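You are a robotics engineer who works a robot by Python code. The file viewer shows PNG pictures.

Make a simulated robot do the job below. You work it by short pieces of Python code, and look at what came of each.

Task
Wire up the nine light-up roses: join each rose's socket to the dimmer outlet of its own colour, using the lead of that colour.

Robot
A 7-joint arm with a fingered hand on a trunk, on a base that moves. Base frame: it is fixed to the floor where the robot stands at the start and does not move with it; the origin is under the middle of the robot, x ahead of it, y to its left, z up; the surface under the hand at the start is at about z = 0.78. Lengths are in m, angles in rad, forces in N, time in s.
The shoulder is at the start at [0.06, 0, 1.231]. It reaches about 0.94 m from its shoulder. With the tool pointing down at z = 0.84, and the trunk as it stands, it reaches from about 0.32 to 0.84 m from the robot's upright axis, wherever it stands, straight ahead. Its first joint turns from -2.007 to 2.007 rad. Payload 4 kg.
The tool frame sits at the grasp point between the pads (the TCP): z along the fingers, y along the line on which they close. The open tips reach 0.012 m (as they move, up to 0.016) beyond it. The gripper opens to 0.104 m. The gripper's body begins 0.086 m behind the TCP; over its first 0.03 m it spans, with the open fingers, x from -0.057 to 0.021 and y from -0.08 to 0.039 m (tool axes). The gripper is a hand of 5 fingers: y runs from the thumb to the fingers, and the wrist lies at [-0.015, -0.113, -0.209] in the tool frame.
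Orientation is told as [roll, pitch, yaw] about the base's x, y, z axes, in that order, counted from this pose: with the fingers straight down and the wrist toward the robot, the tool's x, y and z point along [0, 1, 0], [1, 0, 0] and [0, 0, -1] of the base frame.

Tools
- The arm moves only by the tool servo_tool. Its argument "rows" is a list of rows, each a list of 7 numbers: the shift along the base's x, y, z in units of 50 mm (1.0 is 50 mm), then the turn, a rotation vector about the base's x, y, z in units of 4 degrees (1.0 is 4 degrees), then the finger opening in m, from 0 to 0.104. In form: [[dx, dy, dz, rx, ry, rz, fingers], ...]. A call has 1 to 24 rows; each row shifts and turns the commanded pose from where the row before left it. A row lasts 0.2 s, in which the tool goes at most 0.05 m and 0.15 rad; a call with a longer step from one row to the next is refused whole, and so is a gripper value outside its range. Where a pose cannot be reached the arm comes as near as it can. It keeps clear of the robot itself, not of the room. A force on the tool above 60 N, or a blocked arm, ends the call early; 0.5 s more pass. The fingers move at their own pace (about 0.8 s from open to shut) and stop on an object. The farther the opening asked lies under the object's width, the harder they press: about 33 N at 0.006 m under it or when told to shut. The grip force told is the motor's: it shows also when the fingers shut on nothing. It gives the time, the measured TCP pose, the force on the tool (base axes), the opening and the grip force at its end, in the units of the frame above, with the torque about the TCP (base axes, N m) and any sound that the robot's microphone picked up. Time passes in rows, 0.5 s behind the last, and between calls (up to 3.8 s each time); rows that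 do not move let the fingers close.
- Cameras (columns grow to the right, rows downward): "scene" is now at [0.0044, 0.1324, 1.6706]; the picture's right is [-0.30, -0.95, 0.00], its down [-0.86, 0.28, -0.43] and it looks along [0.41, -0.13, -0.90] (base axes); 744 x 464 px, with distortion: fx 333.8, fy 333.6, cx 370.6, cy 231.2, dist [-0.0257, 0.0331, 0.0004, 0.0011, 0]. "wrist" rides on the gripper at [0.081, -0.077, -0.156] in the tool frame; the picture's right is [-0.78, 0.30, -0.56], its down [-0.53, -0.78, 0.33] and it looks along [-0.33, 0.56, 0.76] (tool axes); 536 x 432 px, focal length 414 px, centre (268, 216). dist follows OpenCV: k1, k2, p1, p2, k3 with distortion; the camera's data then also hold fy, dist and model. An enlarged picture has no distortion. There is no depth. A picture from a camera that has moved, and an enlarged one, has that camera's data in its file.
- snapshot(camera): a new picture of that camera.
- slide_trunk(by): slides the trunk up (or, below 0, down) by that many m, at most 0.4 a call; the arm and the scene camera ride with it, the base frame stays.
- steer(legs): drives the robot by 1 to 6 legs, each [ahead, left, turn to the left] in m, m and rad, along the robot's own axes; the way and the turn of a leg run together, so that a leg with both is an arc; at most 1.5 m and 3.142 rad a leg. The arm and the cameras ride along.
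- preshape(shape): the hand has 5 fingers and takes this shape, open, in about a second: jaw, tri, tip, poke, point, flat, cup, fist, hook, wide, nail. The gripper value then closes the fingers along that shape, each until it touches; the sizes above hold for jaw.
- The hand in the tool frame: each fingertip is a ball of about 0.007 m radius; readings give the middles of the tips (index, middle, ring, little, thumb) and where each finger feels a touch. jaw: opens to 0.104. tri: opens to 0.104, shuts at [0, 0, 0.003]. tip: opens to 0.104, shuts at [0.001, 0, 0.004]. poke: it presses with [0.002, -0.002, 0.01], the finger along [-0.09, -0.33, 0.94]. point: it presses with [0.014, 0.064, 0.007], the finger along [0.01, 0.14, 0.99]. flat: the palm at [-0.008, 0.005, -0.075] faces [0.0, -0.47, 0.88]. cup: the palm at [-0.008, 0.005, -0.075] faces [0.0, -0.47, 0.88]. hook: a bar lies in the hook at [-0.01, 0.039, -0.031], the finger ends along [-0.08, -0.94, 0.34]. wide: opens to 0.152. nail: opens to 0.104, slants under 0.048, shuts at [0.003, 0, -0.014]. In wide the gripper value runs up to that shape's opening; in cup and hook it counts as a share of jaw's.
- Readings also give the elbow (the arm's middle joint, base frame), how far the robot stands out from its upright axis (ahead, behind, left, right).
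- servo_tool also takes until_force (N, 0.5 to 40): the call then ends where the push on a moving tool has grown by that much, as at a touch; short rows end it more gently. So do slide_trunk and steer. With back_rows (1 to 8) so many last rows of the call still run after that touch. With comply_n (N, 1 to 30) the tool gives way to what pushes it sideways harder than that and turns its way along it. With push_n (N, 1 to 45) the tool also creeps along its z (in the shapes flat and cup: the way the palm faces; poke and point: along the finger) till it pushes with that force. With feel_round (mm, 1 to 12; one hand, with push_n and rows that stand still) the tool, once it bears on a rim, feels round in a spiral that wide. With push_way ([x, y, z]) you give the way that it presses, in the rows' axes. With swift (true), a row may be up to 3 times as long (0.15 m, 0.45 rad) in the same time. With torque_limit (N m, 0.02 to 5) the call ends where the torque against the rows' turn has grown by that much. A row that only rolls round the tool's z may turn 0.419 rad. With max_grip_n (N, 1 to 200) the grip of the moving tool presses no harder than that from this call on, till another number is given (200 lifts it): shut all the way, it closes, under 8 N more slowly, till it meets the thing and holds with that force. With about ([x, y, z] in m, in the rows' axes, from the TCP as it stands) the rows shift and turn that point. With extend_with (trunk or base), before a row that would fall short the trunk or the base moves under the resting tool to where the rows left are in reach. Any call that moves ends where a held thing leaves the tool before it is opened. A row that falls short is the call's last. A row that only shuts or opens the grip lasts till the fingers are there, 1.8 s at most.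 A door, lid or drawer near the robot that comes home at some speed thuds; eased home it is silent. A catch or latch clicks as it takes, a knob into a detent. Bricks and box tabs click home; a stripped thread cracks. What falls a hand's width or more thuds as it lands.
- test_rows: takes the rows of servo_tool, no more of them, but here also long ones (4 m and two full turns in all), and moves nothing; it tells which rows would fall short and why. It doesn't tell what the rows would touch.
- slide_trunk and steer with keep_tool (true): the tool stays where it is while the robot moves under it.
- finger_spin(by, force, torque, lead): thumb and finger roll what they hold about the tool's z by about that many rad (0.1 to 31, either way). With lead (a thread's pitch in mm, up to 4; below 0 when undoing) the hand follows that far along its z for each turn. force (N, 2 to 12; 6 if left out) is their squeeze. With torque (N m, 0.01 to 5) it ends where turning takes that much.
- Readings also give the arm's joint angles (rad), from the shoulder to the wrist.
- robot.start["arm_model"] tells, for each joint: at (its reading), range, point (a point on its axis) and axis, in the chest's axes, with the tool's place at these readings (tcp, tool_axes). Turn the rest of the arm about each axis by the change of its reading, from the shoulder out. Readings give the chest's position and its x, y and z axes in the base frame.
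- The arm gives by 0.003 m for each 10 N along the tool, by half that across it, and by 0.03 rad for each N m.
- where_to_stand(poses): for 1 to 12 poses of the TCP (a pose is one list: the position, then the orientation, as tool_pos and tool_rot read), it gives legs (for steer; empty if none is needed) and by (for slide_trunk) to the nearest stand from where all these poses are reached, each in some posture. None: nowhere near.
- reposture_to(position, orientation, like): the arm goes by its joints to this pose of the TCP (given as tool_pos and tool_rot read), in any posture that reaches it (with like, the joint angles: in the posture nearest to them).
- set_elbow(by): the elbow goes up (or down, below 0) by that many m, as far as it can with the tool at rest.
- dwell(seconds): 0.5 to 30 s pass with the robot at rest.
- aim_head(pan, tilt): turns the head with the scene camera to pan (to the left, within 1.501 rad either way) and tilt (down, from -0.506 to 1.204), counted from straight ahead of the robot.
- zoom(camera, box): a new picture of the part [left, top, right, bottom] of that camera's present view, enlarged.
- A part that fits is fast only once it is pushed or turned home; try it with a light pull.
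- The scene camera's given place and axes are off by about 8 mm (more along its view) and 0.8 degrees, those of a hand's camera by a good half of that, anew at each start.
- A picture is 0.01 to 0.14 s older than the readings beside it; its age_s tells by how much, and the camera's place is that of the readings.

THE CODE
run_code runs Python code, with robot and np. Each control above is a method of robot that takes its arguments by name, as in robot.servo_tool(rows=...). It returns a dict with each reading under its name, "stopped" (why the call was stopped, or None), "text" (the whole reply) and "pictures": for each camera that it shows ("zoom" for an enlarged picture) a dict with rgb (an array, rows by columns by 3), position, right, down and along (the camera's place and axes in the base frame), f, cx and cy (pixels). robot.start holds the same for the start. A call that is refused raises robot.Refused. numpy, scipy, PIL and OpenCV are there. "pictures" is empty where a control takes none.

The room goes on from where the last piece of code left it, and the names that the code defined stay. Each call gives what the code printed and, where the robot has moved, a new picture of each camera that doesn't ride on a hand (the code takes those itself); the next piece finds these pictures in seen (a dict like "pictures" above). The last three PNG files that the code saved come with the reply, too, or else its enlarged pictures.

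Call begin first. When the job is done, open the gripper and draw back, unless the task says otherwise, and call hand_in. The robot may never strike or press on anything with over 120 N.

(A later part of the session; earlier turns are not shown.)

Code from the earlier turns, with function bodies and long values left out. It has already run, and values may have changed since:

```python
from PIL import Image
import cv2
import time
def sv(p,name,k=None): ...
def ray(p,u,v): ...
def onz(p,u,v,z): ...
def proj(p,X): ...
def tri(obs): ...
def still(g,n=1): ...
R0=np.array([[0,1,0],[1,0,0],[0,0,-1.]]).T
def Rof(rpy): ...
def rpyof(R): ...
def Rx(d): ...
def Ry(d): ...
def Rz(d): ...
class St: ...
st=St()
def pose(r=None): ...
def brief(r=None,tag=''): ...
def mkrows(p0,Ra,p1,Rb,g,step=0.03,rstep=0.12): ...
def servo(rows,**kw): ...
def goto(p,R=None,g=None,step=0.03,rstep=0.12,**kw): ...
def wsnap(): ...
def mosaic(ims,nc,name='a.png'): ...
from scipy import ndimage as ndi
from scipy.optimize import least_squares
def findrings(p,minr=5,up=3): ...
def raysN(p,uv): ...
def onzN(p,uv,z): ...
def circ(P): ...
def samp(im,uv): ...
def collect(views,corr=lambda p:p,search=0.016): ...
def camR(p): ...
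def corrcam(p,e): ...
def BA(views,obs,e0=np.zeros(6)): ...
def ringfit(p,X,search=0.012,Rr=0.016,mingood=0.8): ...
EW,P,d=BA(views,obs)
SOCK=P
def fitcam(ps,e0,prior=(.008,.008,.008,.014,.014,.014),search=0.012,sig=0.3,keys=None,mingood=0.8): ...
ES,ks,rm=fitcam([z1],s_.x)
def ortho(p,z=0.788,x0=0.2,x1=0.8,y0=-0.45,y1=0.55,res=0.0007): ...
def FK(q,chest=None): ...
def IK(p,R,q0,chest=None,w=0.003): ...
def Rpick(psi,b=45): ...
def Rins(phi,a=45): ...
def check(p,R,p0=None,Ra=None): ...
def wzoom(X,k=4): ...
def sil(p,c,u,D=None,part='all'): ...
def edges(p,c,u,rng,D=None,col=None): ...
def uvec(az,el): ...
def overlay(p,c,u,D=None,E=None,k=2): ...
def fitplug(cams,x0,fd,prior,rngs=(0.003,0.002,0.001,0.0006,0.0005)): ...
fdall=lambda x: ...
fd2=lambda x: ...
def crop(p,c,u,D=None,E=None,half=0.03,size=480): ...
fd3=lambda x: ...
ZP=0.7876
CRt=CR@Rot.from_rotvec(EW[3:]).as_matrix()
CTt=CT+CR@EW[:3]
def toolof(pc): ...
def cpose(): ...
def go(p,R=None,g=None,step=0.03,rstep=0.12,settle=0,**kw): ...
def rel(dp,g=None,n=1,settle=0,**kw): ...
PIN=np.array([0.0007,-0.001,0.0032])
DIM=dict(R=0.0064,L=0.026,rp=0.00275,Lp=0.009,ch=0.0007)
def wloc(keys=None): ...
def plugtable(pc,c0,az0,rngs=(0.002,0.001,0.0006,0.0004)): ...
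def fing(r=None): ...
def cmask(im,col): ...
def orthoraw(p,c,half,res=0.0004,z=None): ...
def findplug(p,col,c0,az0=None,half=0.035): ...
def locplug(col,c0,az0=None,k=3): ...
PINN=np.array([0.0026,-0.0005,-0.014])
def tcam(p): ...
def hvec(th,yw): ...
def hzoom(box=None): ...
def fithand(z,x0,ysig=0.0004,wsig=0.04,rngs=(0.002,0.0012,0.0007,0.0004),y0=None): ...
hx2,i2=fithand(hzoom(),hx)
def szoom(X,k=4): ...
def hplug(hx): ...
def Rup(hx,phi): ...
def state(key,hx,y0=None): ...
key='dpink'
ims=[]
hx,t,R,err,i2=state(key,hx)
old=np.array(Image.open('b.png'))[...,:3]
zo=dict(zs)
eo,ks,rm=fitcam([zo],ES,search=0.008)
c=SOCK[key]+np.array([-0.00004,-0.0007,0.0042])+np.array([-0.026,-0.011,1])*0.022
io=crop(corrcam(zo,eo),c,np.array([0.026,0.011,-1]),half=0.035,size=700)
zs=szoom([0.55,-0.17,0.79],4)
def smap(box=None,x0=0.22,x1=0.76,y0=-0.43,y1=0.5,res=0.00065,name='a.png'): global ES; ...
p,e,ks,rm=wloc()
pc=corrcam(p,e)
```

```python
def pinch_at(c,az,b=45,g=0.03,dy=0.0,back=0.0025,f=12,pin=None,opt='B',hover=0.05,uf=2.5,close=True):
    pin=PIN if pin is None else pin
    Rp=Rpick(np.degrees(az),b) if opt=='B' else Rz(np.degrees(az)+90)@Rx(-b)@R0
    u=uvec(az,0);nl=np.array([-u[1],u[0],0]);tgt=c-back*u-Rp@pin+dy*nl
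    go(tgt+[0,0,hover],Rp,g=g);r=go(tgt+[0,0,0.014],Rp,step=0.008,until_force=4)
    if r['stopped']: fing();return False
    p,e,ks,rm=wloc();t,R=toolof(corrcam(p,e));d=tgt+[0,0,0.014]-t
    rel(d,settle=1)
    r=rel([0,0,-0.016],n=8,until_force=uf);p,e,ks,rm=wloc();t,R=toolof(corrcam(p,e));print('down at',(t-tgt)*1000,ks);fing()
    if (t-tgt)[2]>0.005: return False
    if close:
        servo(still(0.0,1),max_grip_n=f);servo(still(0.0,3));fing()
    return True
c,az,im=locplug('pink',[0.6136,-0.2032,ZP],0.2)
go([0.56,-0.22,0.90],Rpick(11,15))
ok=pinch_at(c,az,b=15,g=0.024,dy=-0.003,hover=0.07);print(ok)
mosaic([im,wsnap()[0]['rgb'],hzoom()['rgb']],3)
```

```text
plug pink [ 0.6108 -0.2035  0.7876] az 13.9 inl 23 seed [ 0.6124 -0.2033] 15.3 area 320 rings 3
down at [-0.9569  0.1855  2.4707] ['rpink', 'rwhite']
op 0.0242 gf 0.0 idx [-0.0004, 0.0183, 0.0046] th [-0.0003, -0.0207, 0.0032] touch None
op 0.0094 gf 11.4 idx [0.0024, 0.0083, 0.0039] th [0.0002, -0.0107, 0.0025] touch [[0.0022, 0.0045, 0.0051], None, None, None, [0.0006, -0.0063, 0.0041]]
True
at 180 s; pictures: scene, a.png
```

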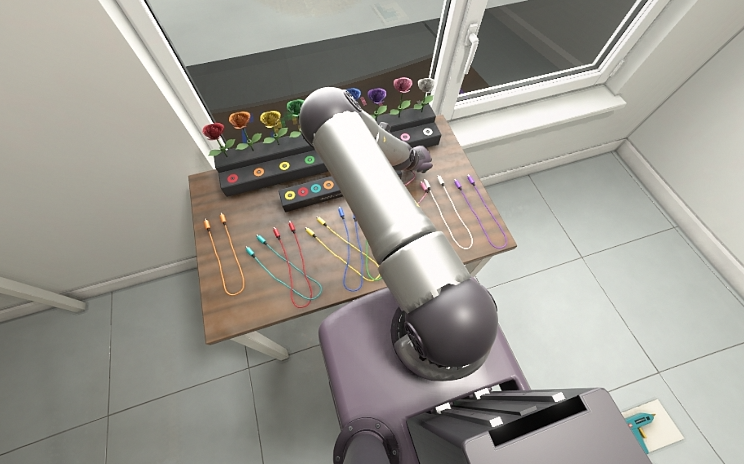

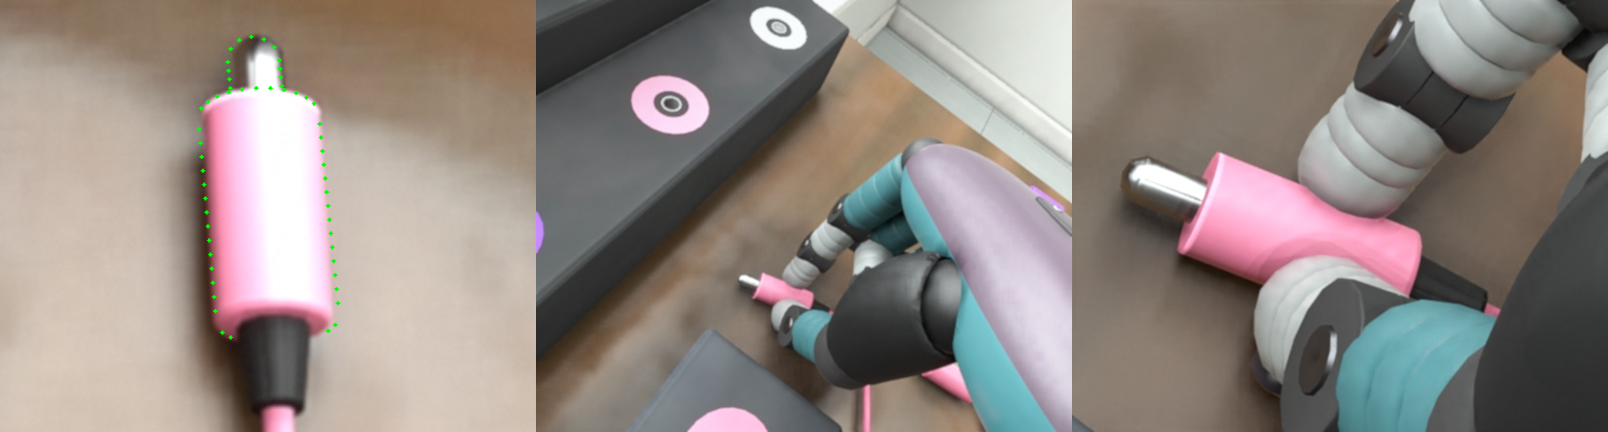

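```python
rel([0,-0.005,0.012],n=2)
hx,i0=fithand(hzoom(),[0.003,-0.001,0.007,np.radians(15),0],y0=-0.001)
Rp=Rpick(0,15);go([0.625,-0.27,0.80],Rp,step=0.015,settle=1);fing()
hx,i1=fithand(hzoom(),hx)
r=rel([0.03,0,0],n=15,until_force=1.5);brief();fing()
ims=[i0,i1]
for i in range(5):
    r=rel([0.0007,0,0],settle=3);print(r['tool_pos'],r.get('mean force'),r['stopped']);fing()
    if r['stopped'] or abs(r['mean force'][0])>8:break
hx,i2=fithand(hzoom(),hx)
rel([-0.02,0,0],n=3);fing();hx,i3=fithand(hzoom(),hx)
mosaic(ims+[i2,i3],2)
```

```text
inhand c [ 3.0961 -0.5172  7.978 ] th 12.8 yw -2.7 tip [24.5285 -1.5527 12.8342] inl 27
op 0.009 gf 11.7 idx [0.0024, 0.0083, 0.0039] th [0.002, -0.0108, 0.0019] touch [[0.0021, 0.0049, 0.0053], None, None, None, [0.0009, -0.0046, 0.0048]]
inhand c [ 1.3137  2.1307 12.6887] th 12.1 yw 2.1 tip [22.8086  2.9272 17.3078] inl 31
 t 186.3 p [0.6425, -0.2721, 0.8] rot [0.256, -0.001, -1.572] F [0.1, -0.3, -1.1] op 0.009 gf 11.7 q [-0.202, 1.672, -0.942, 1.155, 0.785, 0.354, 1.241] STOP stopped in row 11: the force on the tool changed by as much as was asked; the commanded pose now lies on the row's line, as far along as the tool got
op 0.009 gf 11.7 idx [0.0024, 0.0083, 0.0039] th [0.0006, -0.0107, 0.002] touch [[0.0021, 0.0049, 0.0052], None, None, None, [0.0019, -0.006, 0.0054]]
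[0.6429, -0.2718, 0.8003] [-1.86, -0.38, -0.01] None
op 0.009 gf 12.6 idx [0.0024, 0.0083, 0.0039] th [0.0027, -0.0117, 0.0014] touch [[0.0024, 0.0049, 0.0055], None, None, None, [0.0018, -0.006, 0.0047]]
[0.6431, -0.2727, 0.8008] None stopped in row 2: the held thing left the tool; the commanded pose is now the measured one
op 0.0 gf 8.5 idx [0.0025, 0.0059, 0.0054] th [0.0008, -0.0081, 0.0031] touch [None, None, None, None, [-0.0008, -0.0065, 0.0092]]
inhand c [ 0.0184  2.1776 14.2196] th -5.3 yw 0.2 tip [21.9226  2.2734 12.1709] inl 17
op 0.0 gf 5.7 idx [0.0025, 0.005, 0.0046] th [0.0004, -0.0061, 0.0013] touch None
inhand c [-0.0103  2.142  13.7127] th -7.7 yw 2.6 tip [21.7697  3.1387 10.7735] inl 15
at 189 s; pictures: scene, a.png
```

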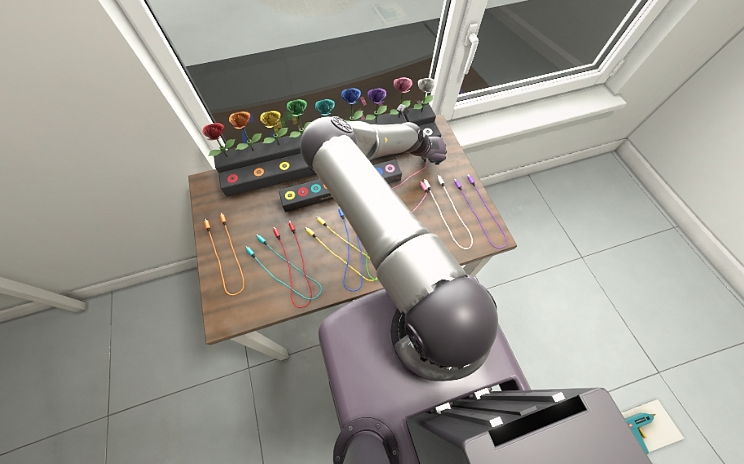

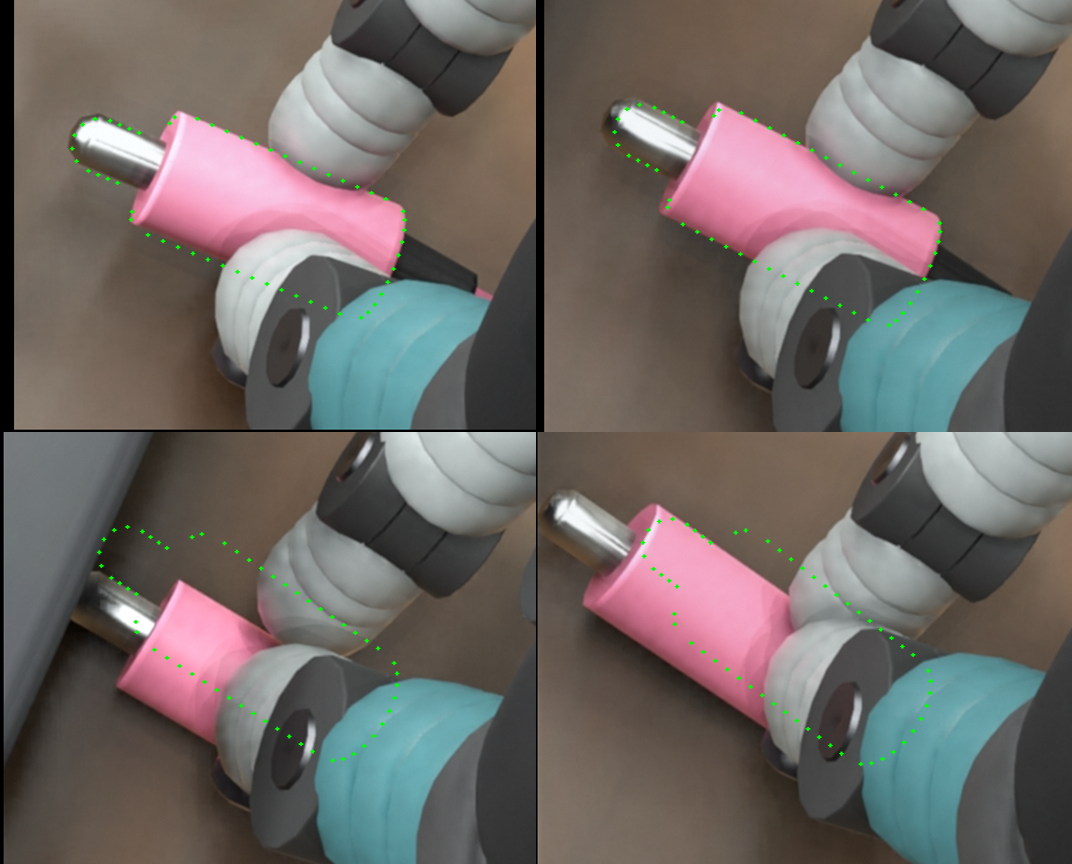

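```python
servo(still(0.03,2));rel([-0.01,0.005,0.03],n=2,settle=1)
c,az,im=locplug('pink',[0.645,-0.272,ZP],0)
ok=pinch_at(c,az,b=15,g=0.026,hover=0.025,f=8)
rel([0,0,0.004]);go([0.605,-0.27,0.795],Rpick(0,15),step=0.01);fing();rel([0,0,-0.003]);servo(still(0.03,3));rel([0,0,0.04],n=2)
st.r=robot.preshape(shape='nail');servo(still(0.026,4))
go([0.59,-0.255,0.83],Rpick(0,30),settle=1)
c,az,im2=locplug('pink',[0.61,-0.27,ZP],0);plug=(c,az)
ok=pinch_at(c,az,b=30,g=0.026,hover=0.025,pin=PINN,close=False,back=0.001);print(ok);brief()
ims=[im,im2,hzoom([200,225,334,333])['rgb']]
if ok:
    servo(still(0.0,1),max_grip_n=5,push_n=3,push_way=[0,0,-1]);servo(still(0.0,3));fing();brief();ims.append(hzoom([200,225,334,333])['rgb'])
mosaic(ims,2)
```

```text
plug pink [ 0.6367 -0.2696  0.7876] az -10.3 inl 34 seed [ 0.637 -0.27 ] -11.3 area 348 rings 1
down at [-0.559   0.0568  2.0042] ['rpink', 'rwhite']
op 0.0251 gf 0.0 idx [0.0008, 0.0207, 0.0044] th [-0.0002, -0.0216, 0.0037] touch None
op 0.0052 gf 7.8 idx [0.002, 0.0084, 0.0042] th [0.0002, -0.0128, 0.0039] touch [[0.0002, 0.0035, 0.0058], None, None, None, [-0.0003, -0.0068, 0.0045]]
op 0.0052 gf 8.1 idx [0.0027, 0.0096, 0.0036] th [0.0016, -0.0116, 0.0023] touch [[0.0008, 0.0046, 0.0055], None, None, None, [0.0001, -0.0072, 0.0046]]
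plug pink [ 0.6109 -0.2686  0.7876] az -2.5 inl 30 seed [ 0.6121 -0.2693] -4.2 area 356 rings 1
down at [ 0.8193 -0.0789  0.7667] ['rwhite']
op 0.026 gf 0.0 idx [0.0018, 0.0205, -0.0145] th [0.0033, -0.0215, -0.0153] touch [None, None, None, None, [-0.0017, -0.0231, -0.0065]]
True
 t 214.2 p [0.6143, -0.2704, 0.7755] rot [0.527, 0.005, -1.616] F [-0.2, 0.7, 1.4] op 0.026 gf 0.0 q [-0.093, 1.581, -0.599, 1.349, 0.92, -0.185, 1.065] STOP stopped in row 8: the force on the tool changed by as much as was asked; the commanded pose now lies on the row's line, as far along as the tool got
op 0.0069 gf 4.7 idx [0.0037, 0.0097, -0.0125] th [0.0028, -0.0137, -0.0149] touch [[0.0032, 0.0058, -0.0114], None, None, None, [0.002, -0.0078, -0.0143]]
 t 216.9 p [0.6147, -0.2703, 0.7742] rot [0.527, 0.005, -1.616] F [-0.28, 1.0, 2.18] op 0.0069 gf 4.7 q [-0.093, 1.585, -0.6, 1.347, 0.923, -0.185, 1.065]
at 217 s; pictures: scene, a.png
```

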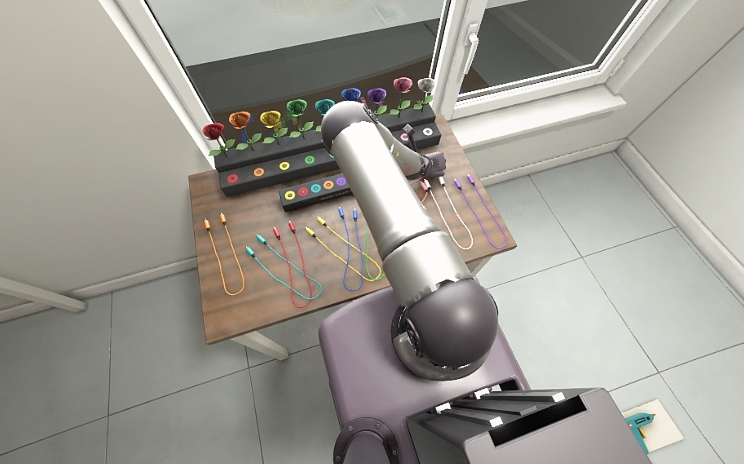

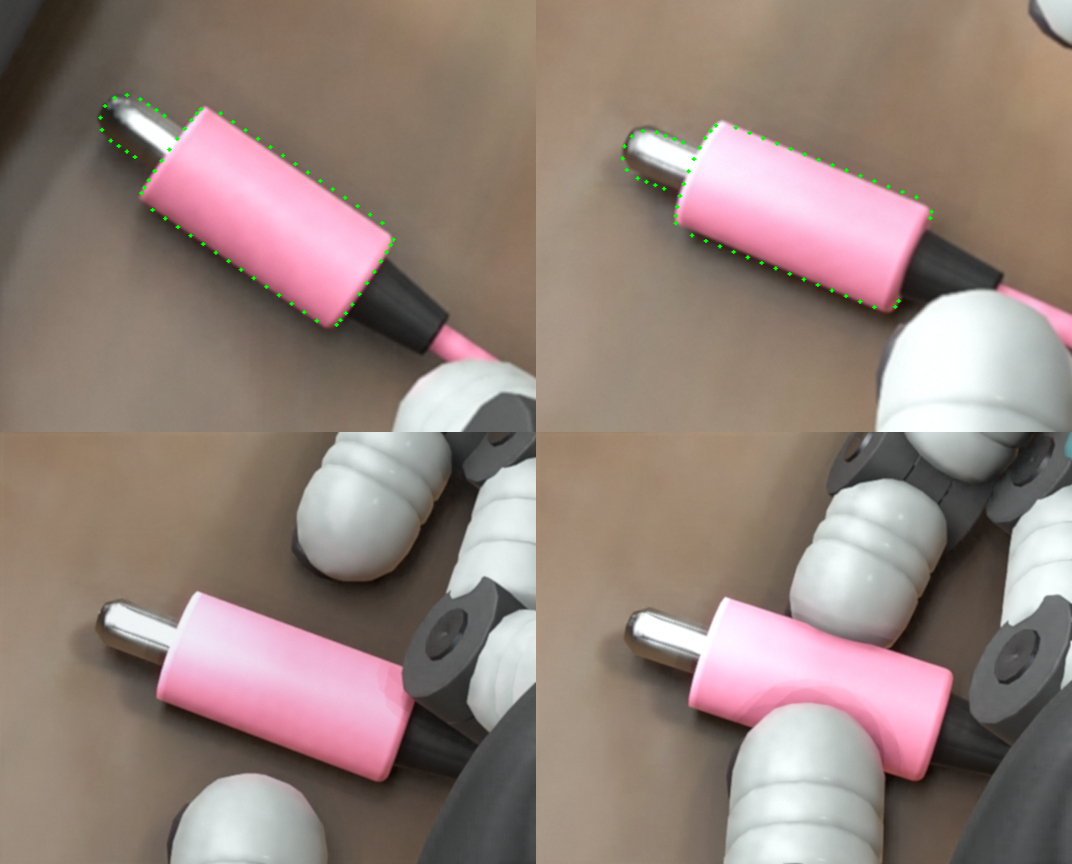

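```python
NB=[200,225,334,333]
def fitplug(cams,x0,fd,prior,rngs=(0.003,0.002,0.001,0.0006,0.0005),mask=None):
    x=np.array(x0,float)
    for rng in rngs:
        c,u,D=fd(x);E=[edges(p,c,u,rng,D) for p in cams]
        if mask:
            for p,e in zip(cams,E): e[2][:]*=mask(p,c,u,D)
        def f(x):
            c,u,D=fd(x);r=[]
            for p,(q,d,w,ppm) in zip(cams,E):
                a=((proj(p,sil(p,c,u,D)[0])-q)*d).sum(1)/ppm/max(rng/5,0.00008)
                r.append(w*np.sign(a)*np.sqrt(np.log1p(a*a)))
            return np.concatenate(r+[prior(x)])
        s=least_squares(f,x,x_scale='jac');x=s.x
    r=s.fun[:sum(len(e[2]) for e in E)];w=np.concatenate([e[2] for e in E])
    inl=((np.abs(r)<1.0*w)&(w>0.3))
    return x,E,int(inl.sum()),s
ims=[]
for f in (10,16):
    servo(still(0.0,4),max_grip_n=f);fing();ims.append(hzoom(NB)['rgb'])
rel([0,0,0.012],n=3,settle=2);fing();ims.append(hzoom(NB)['rgb'])
t,R=cpose();go(t+[0.02,0,0],Rpick(0,30),step=0.01)
r=rel([0.03,0,0],n=15,until_force=1.5);brief();fing()
for i in range(8):
    r=rel([0.0007,0,0],settle=3);print(r['tool_pos'],r.get('mean force'),r['stopped']);fing()
    if r['stopped'] or abs(r['mean force'][0])>9:break
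ims.append(hzoom(NB)['rgb'])
rel([-0.03,0,0],n=3);fing();ims.append(hzoom(NB)['rgb'])
mosaic(ims,3)
```

```text
op 0.0058 gf 9.6 idx [0.0042, 0.0087, -0.0142] th [0.0028, -0.0137, -0.0149] touch [[0.0033, 0.0038, -0.0117], None, None, None, [0.0016, -0.0087, -0.0144]]
op 0.0055 gf 16.3 idx [0.0036, 0.0075, -0.0134] th [0.0028, -0.0137, -0.0149] touch [[0.0023, 0.0042, -0.0128], None, None, None, [0.0027, -0.0082, -0.0124]]
op 0.0053 gf 7.1 idx [0.0036, 0.0077, -0.0133] th [0.0028, -0.0137, -0.0149] touch [[0.0032, 0.0046, -0.0119], None, None, None, [0.0017, -0.008, -0.0137]]
 t 223.8 p [0.652, -0.2701, 0.7852] rot [0.524, 0.002, -1.568] F [-1.5, -0.3, -1.1] op 0.0055 gf 8.0 q [-0.119, 1.62, -0.695, 1.241, 0.974, -0.075, 1.038] STOP stopped in row 11: the force on the tool changed by as much as was asked; the commanded pose now lies on the row's line, as far along as the tool got
op 0.0055 gf 8.0 idx [0.0036, 0.0077, -0.0133] th [0.0028, -0.0137, -0.0149] touch [[0.0027, 0.0041, -0.012], None, None, None, [0.0023, -0.0074, -0.0145]]
[0.6523, -0.2701, 0.7856] [-2.46, -0.2, -0.26] None
op 0.0048 gf 15.6 idx [0.0036, 0.0077, -0.0133] th [0.0013, -0.0136, -0.0146] touch [[0.0025, 0.0046, -0.0115], None, None, None, [0.0024, -0.0077, -0.0119]]
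[0.6523, -0.27, 0.7856] [-2.89, -0.53, 0.01] None
op 0.0049 gf 15.9 idx [0.0036, 0.0077, -0.0133] th [0.0013, -0.0136, -0.0146] touch [[0.0028, 0.0041, -0.0099], None, None, None, [0.0034, -0.0081, -0.0118]]
[0.6525, -0.2704, 0.7856] [-5.09, -0.24, -0.34] None
op 0.0052 gf 16.2 idx [0.0036, 0.0077, -0.0133] th [0.0013, -0.0136, -0.0146] touch [[0.0035, 0.0039, -0.0107], None, None, None, [0.0031, -0.0077, -0.0126]]
[0.6525, -0.2704, 0.7855] [-5.71, -0.13, -0.16] None
op 0.0052 gf 15.6 idx [0.0036, 0.0077, -0.0133] th [0.0013, -0.0136, -0.0146] touch [[0.0038, 0.0044, -0.0102], None, None, None, [0.0028, -0.0082, -0.0122]]
[0.6528, -0.2721, 0.784] [-6.89, -0.1, -0.15] None
op 0.0053 gf 16.3 idx [0.0036, 0.0077, -0.0133] th [0.0013, -0.0136, -0.0146] touch [[0.0045, 0.0038, -0.0112], None, None, None, [0.0033, -0.008, -0.0122]]
[0.6528, -0.2721, 0.784] [-7.67, 0.05, 0.11] None
op 0.0053 gf 15.9 idx [0.0036, 0.0077, -0.0133] th [0.0013, -0.0136, -0.0146] touch [[0.004, 0.0038, -0.0107], None, None, None, [0.002, -0.0082, -0.0115]]
[0.6532, -0.2721, 0.7844] [-7.84, -0.22, -0.34] None
op 0.0056 gf 15.4 idx [0.0038, 0.0077, -0.0135] th [0.0013, -0.0136, -0.0146] touch [[0.0034, 0.0042, -0.0124], None, None, None, [0.0031, -0.0086, -0.0124]]
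[0.6533, -0.2722, 0.7837] [-9.83, 0.37, 0.33] None
op 0.0056 gf 15.9 idx [0.0038, 0.0077, -0.0135] th [0.0013, -0.0136, -0.0146] touch [[0.0031, 0.0037, -0.0121], None, None, None, [0.003, -0.009, -0.0122]]
op 0.0056 gf 7.7 idx [0.0038, 0.0077, -0.0135] th [0.004, -0.0136, -0.0156] touch [[0.0038, 0.0044, -0.0118], None, None, None, [0.003, -0.0079, -0.0119]]
at 233 s; pictures: scene, a.png
```

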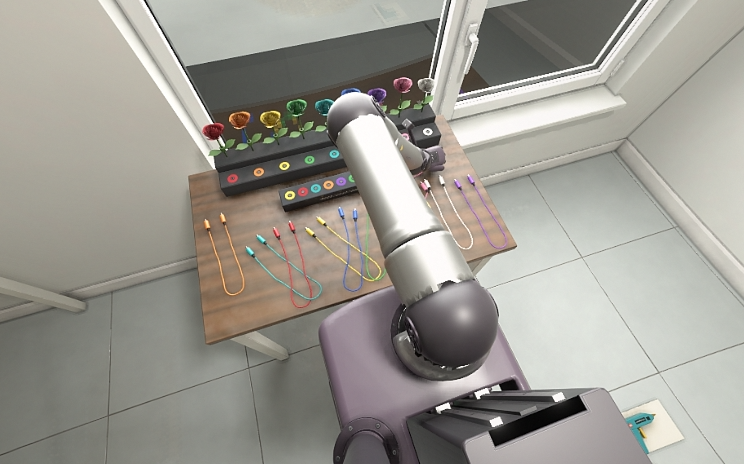

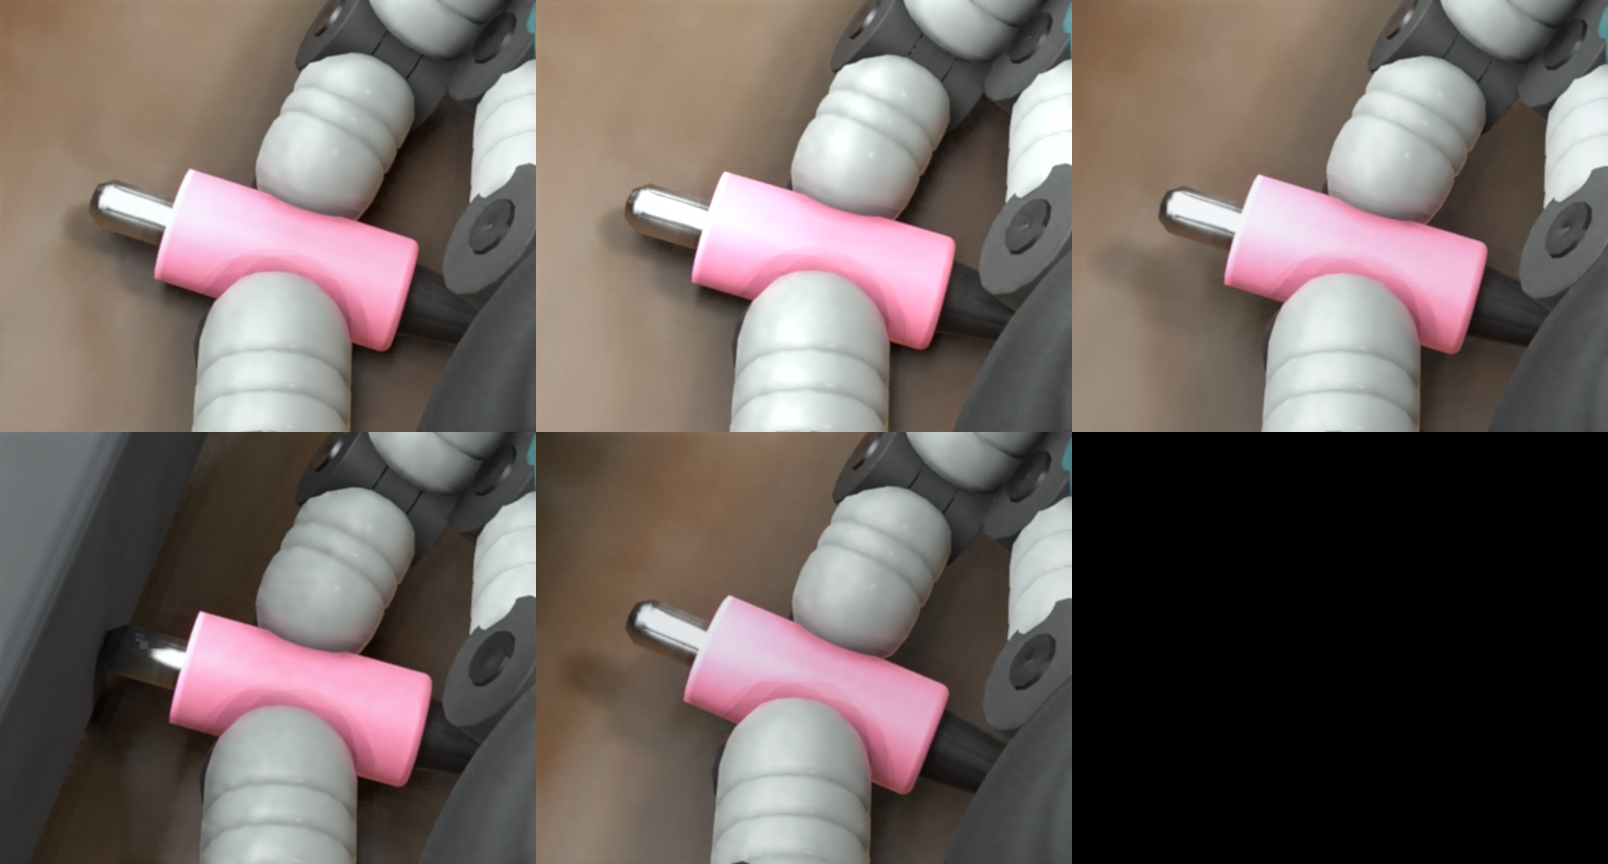

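```python
def fmask(p,c,u,D):
    P,N,T=sil(p,c,u,D);m=np.ones(len(P));ft=np.array(st.r['fingertips'])
    uv=proj(p,P)
    for f,rad in ((ft[0],0.0100),(ft[4],0.0125)):
        m*=np.linalg.norm(P-f,axis=1)>rad
    ppm=p['f']/((ft[4]-p['position'])@p['along'])
    m*=np.linalg.norm(uv-proj(p,ft[4]),axis=1)>0.0105*ppm
    return m
def fithand(z,x0,ysig=0.0004,wsig=0.03,rngs=(0.003,0.002,0.0012,0.0007,0.0004),y0=None,multi=True,quiet=False):
    q=tcam(z);x0=np.array(x0,float);xp=x0.copy()
    if y0 is None:
        tc=st.r.get('touch');ft=np.array(st.r['fingertips'])
        y0=(ft[0][1]+ft[4][1])/2+0.0010
    xp[1]=y0;xp[4]=0;best=None
    for dth in ((0,-0.2,0.2) if multi else (0,)):
        xs=x0.copy();xs[3]+=dth
        x,E,n,s=fitplug([q],xs,lambda x:(x[:3],hvec(x[3],x[4]),DIM),lambda x:(x-xp)/[.003,ysig,.003,.3,wsig],rngs,mask=fmask)
        sc=n-0.3*(s.fun[-5:]**2).sum()
        if best is None or sc>best[0]:best=(sc,x,n)
    _,x,n=best
    tip=x[:3]+hvec(x[3],x[4])*(DIM['L']/2+DIM['Lp'])
    if not quiet: print('inhand c',x[:3]*1000,'th',round(np.degrees(x[3]),1),'yw',round(np.degrees(x[4]),1),'tip',tip*1000,'inl',n,'y0',round(y0*1000,1))
    return x,crop(q,x[:3],hvec(x[3],x[4]),half=0.028,size=536)[52:484]
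def hzoom(box=None): return robot.zoom(camera='wrist',box=box or NB)['pictures']['zoom']
hx,i0=fithand(hzoom(),[0.004,-0.002,-0.0125,np.radians(25),0])
go([0.58,-0.22,0.89],None,step=0.02,settle=1);fing();hx,i1=fithand(hzoom(),hx)
go([0.57,-0.15,0.90],Rins(10,60),rstep=0.1,settle=2);fing();brief()
hx,i2=fithand(hzoom(),hx)
mosaic([i0,i1,i2,wsnap()[0]['rgb']],2);sv(szoom([0.55,-0.17,0.83],4),'b.png')
```

```text
inhand c [  2.8444  -2.3168 -12.2998] th 27.4 yw 3.8 tip [22.3377 -0.8664 -2.2048] inl 27 y0 -1.9
op 0.0055 gf 7.2 idx [0.0046, 0.0081, -0.0135] th [0.0021, -0.0131, -0.0139] touch [[0.0031, 0.0042, -0.0121], None, None, None, [0.0013, -0.008, -0.0123]]
inhand c [  1.9536  -1.9743 -11.6365] th 27.5 yw 0.8 tip [21.4664 -1.6611 -1.4802] inl 29 y0 -1.5
op 0.0056 gf 7.6 idx [0.0046, 0.0081, -0.0135] th [0.0021, -0.0131, -0.0139] touch [[0.0026, 0.0033, -0.0111], None, None, None, [0.0015, -0.008, -0.0134]]
 t 239.7 p [0.5709, -0.1503, 0.9024] rot [-1.055, 0.001, 0.175] F [-0.04, 0.03, -0.19] op 0.0056 gf 7.6 q [-0.935, 1.785, -1.066, 1.833, 0.318, -0.319, 0.239] 
inhand c [ 1.0106 -1.5918 -9.7898] th 19.3 yw -2.3 tip [21.7621 -2.473  -2.5374] inl 20 y0 -1.5
at 240 s; pictures: scene, a.png, b.png
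```

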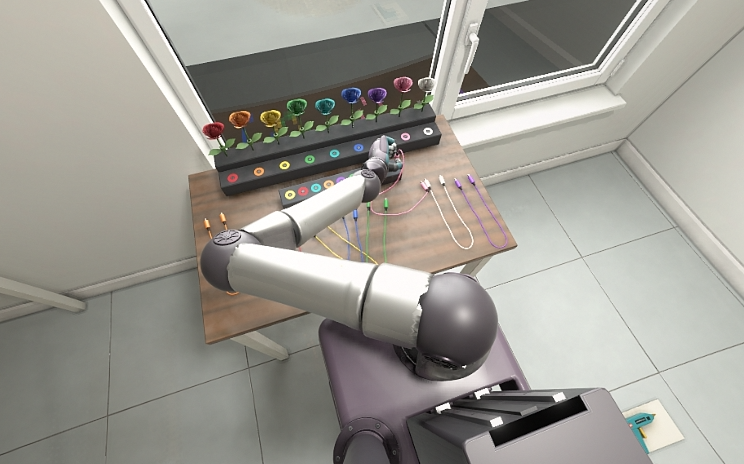

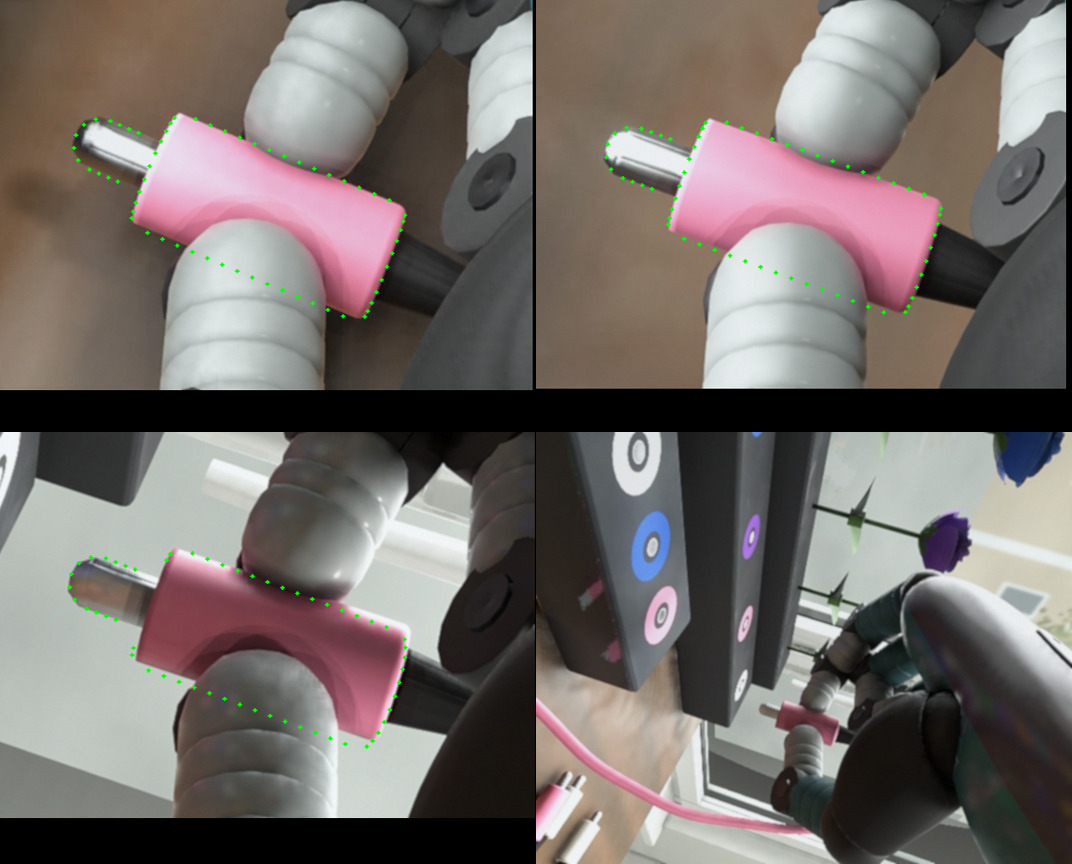

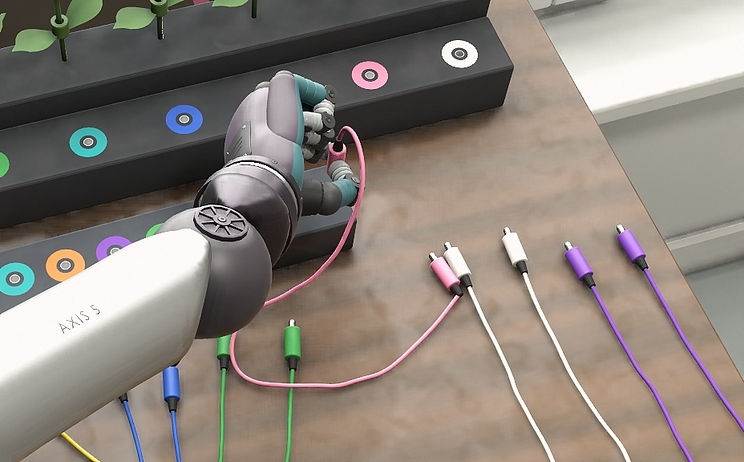

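```python
from scipy.optimize import minimize
DIM=dict(R=0.0062,L=0.026,rp=0.00275,Lp=0.0092,ch=0.0005)
def silv(pos,c,u,D):
    """vectorised silhouette: points, normals, tags (0 side,1 front,2 rear,3 pin side,4 pin tip,5 cone,9 unused)"""
    R,L,rp,Lp,ch=D['R'],D['L'],D['rp'],D['Lp'],D['ch']
    v=pos-c;al=v@u;w=v-al*u;dd=np.linalg.norm(w);w=w/dd;n=np.cross(u,w);vv=v/np.linalg.norm(v)
    rad=lambda t:np.outer(np.cos(t),w)+np.outer(np.sin(t),n)
    P=[];N=[];T=[]
    t0=np.arccos(R/dd);s=np.linspace(-L/2+0.0015,L/2-0.001,16)
    for sg in (1,-1):
        m=rad(np.full(16,sg*t0));P.append(c+np.outer(s,u)+R*m);N.append(m);T+= [0]*16
    ts=np.linspace(-1.15,1.15,15)
    for e,cf in ((1,0.0003),(-1,0.0008)):
        facing=(al*e-L/2)>0;nn=rad(ts+np.pi*facing);X=c+e*(L/2-cf)*u+(R-cf)*nn
        m=np.cross(pos-X,np.cross(u,nn));m/=np.linalg.norm(m,axis=1)[:,None];m*=np.sign((m*(e*u+0.3*nn)).sum(1))[:,None]
        P.append(X+cf*m);N.append(m);lim=0.5 if e==1 else 0.68
        T+=[9 if (abs(np.sin(t))<lim and facing and abs(al*e-L/2)>0.03*dd) else (1 if e==1 else 2) for t in ts]
    s=np.linspace(L/2+0.0025,L/2+Lp-rp,5)
    for sg in (1,-1):
        m=rad(np.full(5,sg*np.pi/2));P.append(c+np.outer(s,u)+rp*m);N.append(m);T+=[3]*5
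    a=u-(u@vv)*vv;a/=np.linalg.norm(a);t=np.linspace(-1,1,5);m=np.outer(np.cos(t),a)+np.outer(np.sin(t),n)
    P.append(c+(L/2+Lp-rp)*u+rp*m);N.append(m);T+=[4]*5
    s=np.linspace(0.002,0.009,5)
    for sg in (1,-1):
        m=rad(np.full(5,sg*np.pi/2));P.append(c-np.outer(L/2+s,u)+(0.004-s*0.115)[:,None]*m);N.append(m);T+=[5]*5
    return np.vstack(P),np.vstack(N),np.array(T)
def sil(p,c,u,D=None,part='all'): return silv(p['position'],c,u,D or DIM)
def gradimg(p,c,smm):
    ppm=p['f']/((c-p['position'])@p['along']);sg=max(0.7,smm*ppm);k=('_g',round(sg,1))
    if k not in p:
        I=cv2.GaussianBlur(np.sqrt(p['rgb'].astype(np.float32)+8)*16,(0,0),sg)
        gx=cv2.Sobel(I,cv2.CV_32F,1,0)/8*sg;gy=cv2.Sobel(I,cv2.CV_32F,0,1)/8*sg
        p[k]=np.dstack([(gx*gx).sum(2),(gx*gy).sum(2),(gy*gy).sum(2)])
    return p[k]
WT={0:1,1:1,2:1,3:0.7,4:0.7,5:0.4,9:0}
def gscore(p,G,c,u,D,m=1):
    P,N,T=silv(p['position'],c,u,D);uv=proj(p,P);d=proj(p,P+N*1e-4)-uv;d/=np.linalg.norm(d,axis=1)[:,None]
    g=np.stack([ndi.map_coordinates(G[...,k],[uv[:,1],uv[:,0]],order=1) for k in range(3)],1)
    gn=np.maximum(g[:,0]*d[:,0]**2+2*g[:,1]*d[:,0]*d[:,1]+g[:,2]*d[:,1]**2,0);gt=np.maximum(g[:,0]+g[:,2]-gn,0)
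    s=np.maximum(np.sqrt(gn)-np.sqrt(gt),0);w=np.where(T==9,0,np.where(T<3,1,np.where(T==5,0.4,0.7)))*m
    return (w*s/(s+14)).sum()
def gfit(cams,x0,fd,prior,scale,masks=None,levels=(0.0007,0.00035,0.00015),starts=None,K=3.0):
    x0=np.array(x0,float);scale=np.array(scale);best=None
    for xs in (starts or [x0]):
        x=np.array(xs,float)
        for smm in levels:
            c,u,D=fd(x);Gs=[gradimg(p,c,smm) for p in cams];ms=[(mk(p,c,u,D) if mk else 1) for p,mk in zip(cams,masks or [None]*len(cams))]
            def f(y):
                xx=x+y*scale;c,u,D=fd(xx)
                return -K*sum(gscore(p,G,c,u,D,m) for p,G,m in zip(cams,Gs,ms))+0.5*(prior(xx)**2).sum()
            n=len(x);s=minimize(f,np.zeros(n),method='Nelder-Mead',options=dict(initial_simplex=np.vstack([np.zeros(n),np.eye(n)*smm/0.0005]),xatol=0.02,fatol=0.02,maxfev=450))
            x=x+s.x*scale
        if best is None or s.fun<best[0]:best=(s.fun,x)
    return best[1],-best[0]/K
def DD(dl): return dict(DIM,R=DIM['R']+dl,L=DIM['L']+2*dl)
def hprior(x,off0=0.0010,offs=0.0005):
    ft=np.array(st.r['fingertips']);m=(ft[0]+ft[4])/2
    n=np.array([-np.sin(x[3]),0,np.cos(x[3])])
    return np.array([(x[1]-(m[1]+0.0009))/0.0005,((x[:3]-m)@n-off0)/offs,x[4]/0.035,(x[3]-st.th0)/0.15,x[5]/0.00015])
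st.th0=np.radians(30)
def tclean(p):
    q={k:v for k,v in p.items() if isinstance(k,str) and k!='_b'};q['position']=CTt.copy();q['right'],q['down'],q['along']=CRt.T;return q
tcam=tclean
def intool(p,t,R):
    q={k:v for k,v in p.items() if isinstance(k,str) and k!='_b'};q['position']=R.T@(p['position']-t)
    for k in ('right','down','along'):q[k]=R.T@p[k]
    return q
def fithand(z,x0,extra=None,multi=True):
    q=tcam(z);x0=np.r_[x0[:5],0.0];cams=[q]+([extra] if extra is not None else [])
    starts=[x0]+([x0+[0,0,0,d_,0,0] for d_ in (-0.15,0.15)]+[x0+np.r_[hvec(x0[3],0)*d_,0,0,0] for d_ in (-0.002,0.002)] if multi else [])
    x,sc=gfit(cams,x0,lambda x:(x[:3],hvec(x[3],x[4]),DD(x[5])),hprior,[.0005,.0005,.0005,.03,.03,.0001],masks=[fmask,fmask][:len(cams)],starts=starts)
    tip=x[:3]+hvec(x[3],x[4])*(DIM['L']/2+DIM['Lp'])
    print('inhand c',np.round(x[:3]*1000,1),'th',round(np.degrees(x[3]),1),'yw',round(np.degrees(x[4]),1),'dl',round(x[5]*1000,2),'tip',np.round(tip*1000,1),'score',round(sc,1),'prior',np.round(hprior(x),1))
    ims=[crop(p,x[:3],hvec(x[3],x[4]),DD(x[5]),half=0.028,size=536)[52:484] for p in cams]
    return x,(ims[0] if extra is None else ims)
t0=time.time();hx,i0=fithand(hzoom(),[0.002,-0.002,-0.0116,np.radians(27.5),0]);print(time.time()-t0)
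zs=szoom(cpose()[0],6);p,e,ks,rm=wloc();t,R=toolof(corrcam(p,e));es,ks2,rm2=fitcam([zs],ES,search=0.006);print(ks,ks2,es)
hx2,ii=fithand(hzoom(),hx,extra=intool(corrcam(zs,es),t,R))
mosaic([i0]+ii,3)
```

```text
inhand c [  2.3  -2.3 -13. ] th 28.3 yw -1.1 dl -0.08 tip [21.8 -2.8 -2.4] score 27.7 prior [-1.5  0.3 -0.5 -0.2 -0.5]
3.243759870529175
['dblue', 'dpink', 'rpurple', 'rpink', 'rwhite'] ['rblue', 'rpink', 'rwhite'] [ 0.0015 -0.0051  0.0063  0.0129  0.0129 -0.0012]
inhand c [  1.9  -2.1 -12.4] th 29.3 yw -0.4 dl -0.04 tip [21.3 -2.2 -1.5] score 39.1 prior [-0.9  1.7 -0.2 -0.1 -0.3]
at 240 s; pictures: a.png
```

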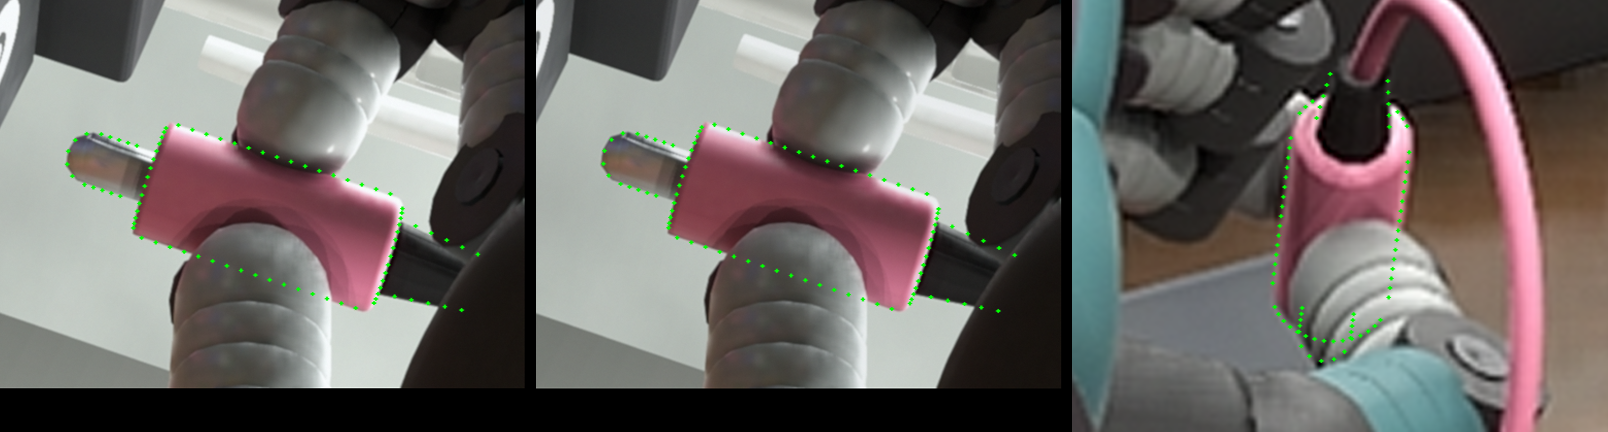

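```python
def state(key,hx,scene=True,multi=False):
    p,_=wsnap();z=hzoom([150,200,329,344])
    e,ks,rm=fitcam([p,z],EW,prior=(.0007,.0007,.0007,.0015,.0015,.0015),sig=0.15,search=0.004,mingood=0.7)
    t,R=toolof(corrcam(p,e));extra=None;ks2=[]
    if scene:
        zs=szoom(t,6);zw=szoom(t,3);es,ks2,rm2=fitcam([zs,zw],ES,search=0.006,prior=(.002,.002,.002,.002,.002,.002))
        if len(ks2)>=2: extra=intool(corrcam(zs,es),t,R)
    hx,im=fithand(hzoom(),hx,extra=extra,multi=multi);tip,u=hplug(hx)
    err=t+R@tip-SOCK[key];print('tip-socket mm',np.round(err*1000,1),'axis',np.round(R@u,3),'rings',len(ks),round(rm,2),len(ks2))
    zc=corrcam(z,e);imz=z['rgb'].copy()
    for q in proj(zc,np.array([SOCK[key],SOCK[key]+[0,0,err[2]]])): cv2.drawMarker(imz,(int(round(q[0])),int(round(q[1]))),(255,0,0),cv2.MARKER_CROSS,9,1)
    return hx,t,R,err,(im if extra is not None else [im])+[imz]
hx=hx2;key='dpink';R=Rup(hx,15);tip,u=hplug(hx)
go(SOCK[key]+[0,0,0.025]-R@tip,R,step=0.02);go(SOCK[key]+[0,0,0.005]-R@tip,R,step=0.01,settle=2);fing();brief()
hx,t,R,err,ims=state(key,hx)
rel([-err[0],-err[1],0.003-err[2]],settle=2)
hx,t,R,err,ims2=state(key,hx)
mosaic(ims+ims2,3)
```

```text
op 0.0056 gf 6.8 idx [0.0046, 0.0081, -0.0135] th [0.0021, -0.0131, -0.0139] touch [[0.0029, 0.0039, -0.0117], None, None, None, [0.0021, -0.0073, -0.0123]]
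 t 243.3 p [0.6017, -0.1484, 0.8436] rot [-1.068, -0.008, 0.265] F [0.03, 0.07, -0.21] op 0.0056 gf 6.8 q [-0.848, 1.873, -1.009, 1.67, 0.579, -0.396, -0.028] 
inhand c [  2.   -2.  -12.4] th 28.7 yw -1.3 dl -0.03 tip [21.5 -2.5 -1.8] score 36.5 prior [-0.9  1.5 -0.7 -0.2 -0.2]
tip-socket mm [-1.8 -1.8  5.7] axis [-0.013  0.002 -1.   ] rings 4 0.21 18
inhand c [  1.9  -2.1 -12.4] th 28.8 yw -0.9 dl -0.01 tip [21.4 -2.4 -1.7] score 36.8 prior [-1.   1.7 -0.4 -0.1 -0.1]
tip-socket mm [ 0.  -1.   2.5] axis [-0.007  0.001 -1.   ] rings 4 0.19 19
at 244 s; pictures: scene, a.png
```

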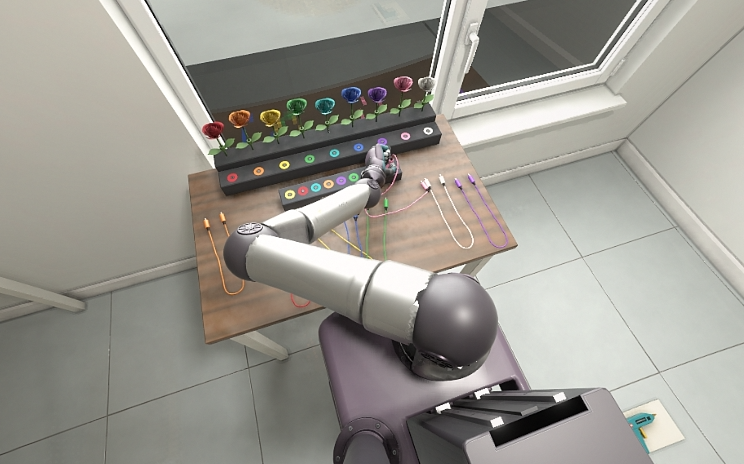

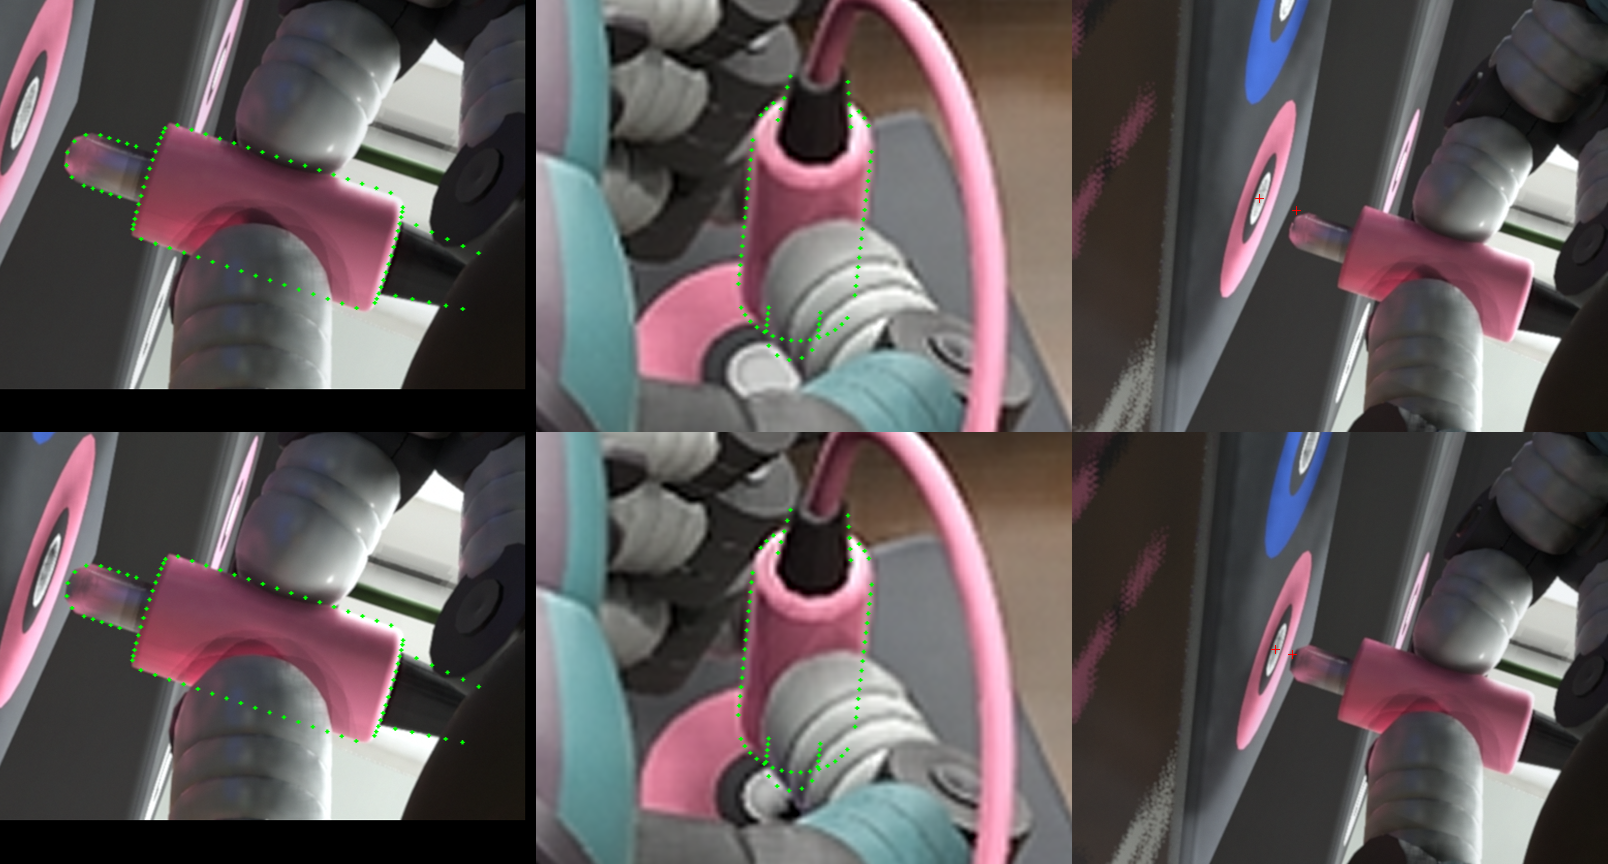

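```python
def extras(r): return [(k,r[k]) for k in r if k not in robot.start and k not in('mean force','touch',"joints allow a turn about the tool's z of")]
rel([0,0.001,-0.001],settle=2)
ims=[]
for i in range(14):
    r=rel([0,0,-0.001],settle=3)
    F=np.array(r.get('mean force',r['wrist_force']));print(i,r['tool_pos'],F,r['opening'],r['finger_force'],extras(r))
    if i%2==1: ims.append(hzoom([180,215,334,339])['rgb'])
    if np.linalg.norm(F)>9 or r['stopped']: break
hx,t,R,err,i2=state(key,hx)
mosaic((ims+i2)[-9:],3)
```

```text
0 [0.6027, -0.1446, 0.8403] [ 0.26 -0.15 -0.34] 0.0056 6.5 []
1 [0.6031, -0.1457, 0.8388] [ 0.15 -0.06  0.15] 0.0056 7.3 []
2 [0.6043, -0.1459, 0.8378] [0.44 0.14 1.09] 0.0056 7.3 []
3 [0.6044, -0.146, 0.8374] [0.24 0.46 1.83] 0.0056 6.8 []
4 [0.6035, -0.1456, 0.8354] [0.74 0.33 1.86] 0.0044 7.2 []
5 [0.6037, -0.1453, 0.8353] [ 0.17 -0.23  0.78] 0.0044 7.5 []
6 [0.6041, -0.1446, 0.8342] [0.97 0.34 2.94] 0.0044 15.9 []
7 [0.6038, -0.1447, 0.834] [2.57 0.7  4.22] 0.0044 15.8 []
8 [0.6044, -0.1457, 0.8325] [2.38 1.08 5.6 ] 0.0044 16.4 []
9 [0.6052, -0.1457, 0.8319] [1.68 0.24 6.99] 0.0043 16.1 []
10 [0.6052, -0.1457, 0.8319] [1.99 0.05 6.63] 0.0043 16.0 []
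11 [0.6052, -0.1453, 0.8314] [ 1.65 -0.46  8.75] 0.0043 15.7 []
12 [0.6038, -0.1463, 0.832] [1.51 0.21 9.76] 0.0043 16.0 []
inhand c [  3.2  -1.6 -12.7] th 25.1 yw -3.8 dl -0.02 tip [23.3 -3.1 -3.3] score 14.9 prior [-1.9  0.6 -1.9 -0.6 -0.1]
tip-socket mm [-0.1  3.1 -7.7] axis [-0.069  0.052 -0.996] rings 3 0.24 19
at 258 s; pictures: scene, a.png
```

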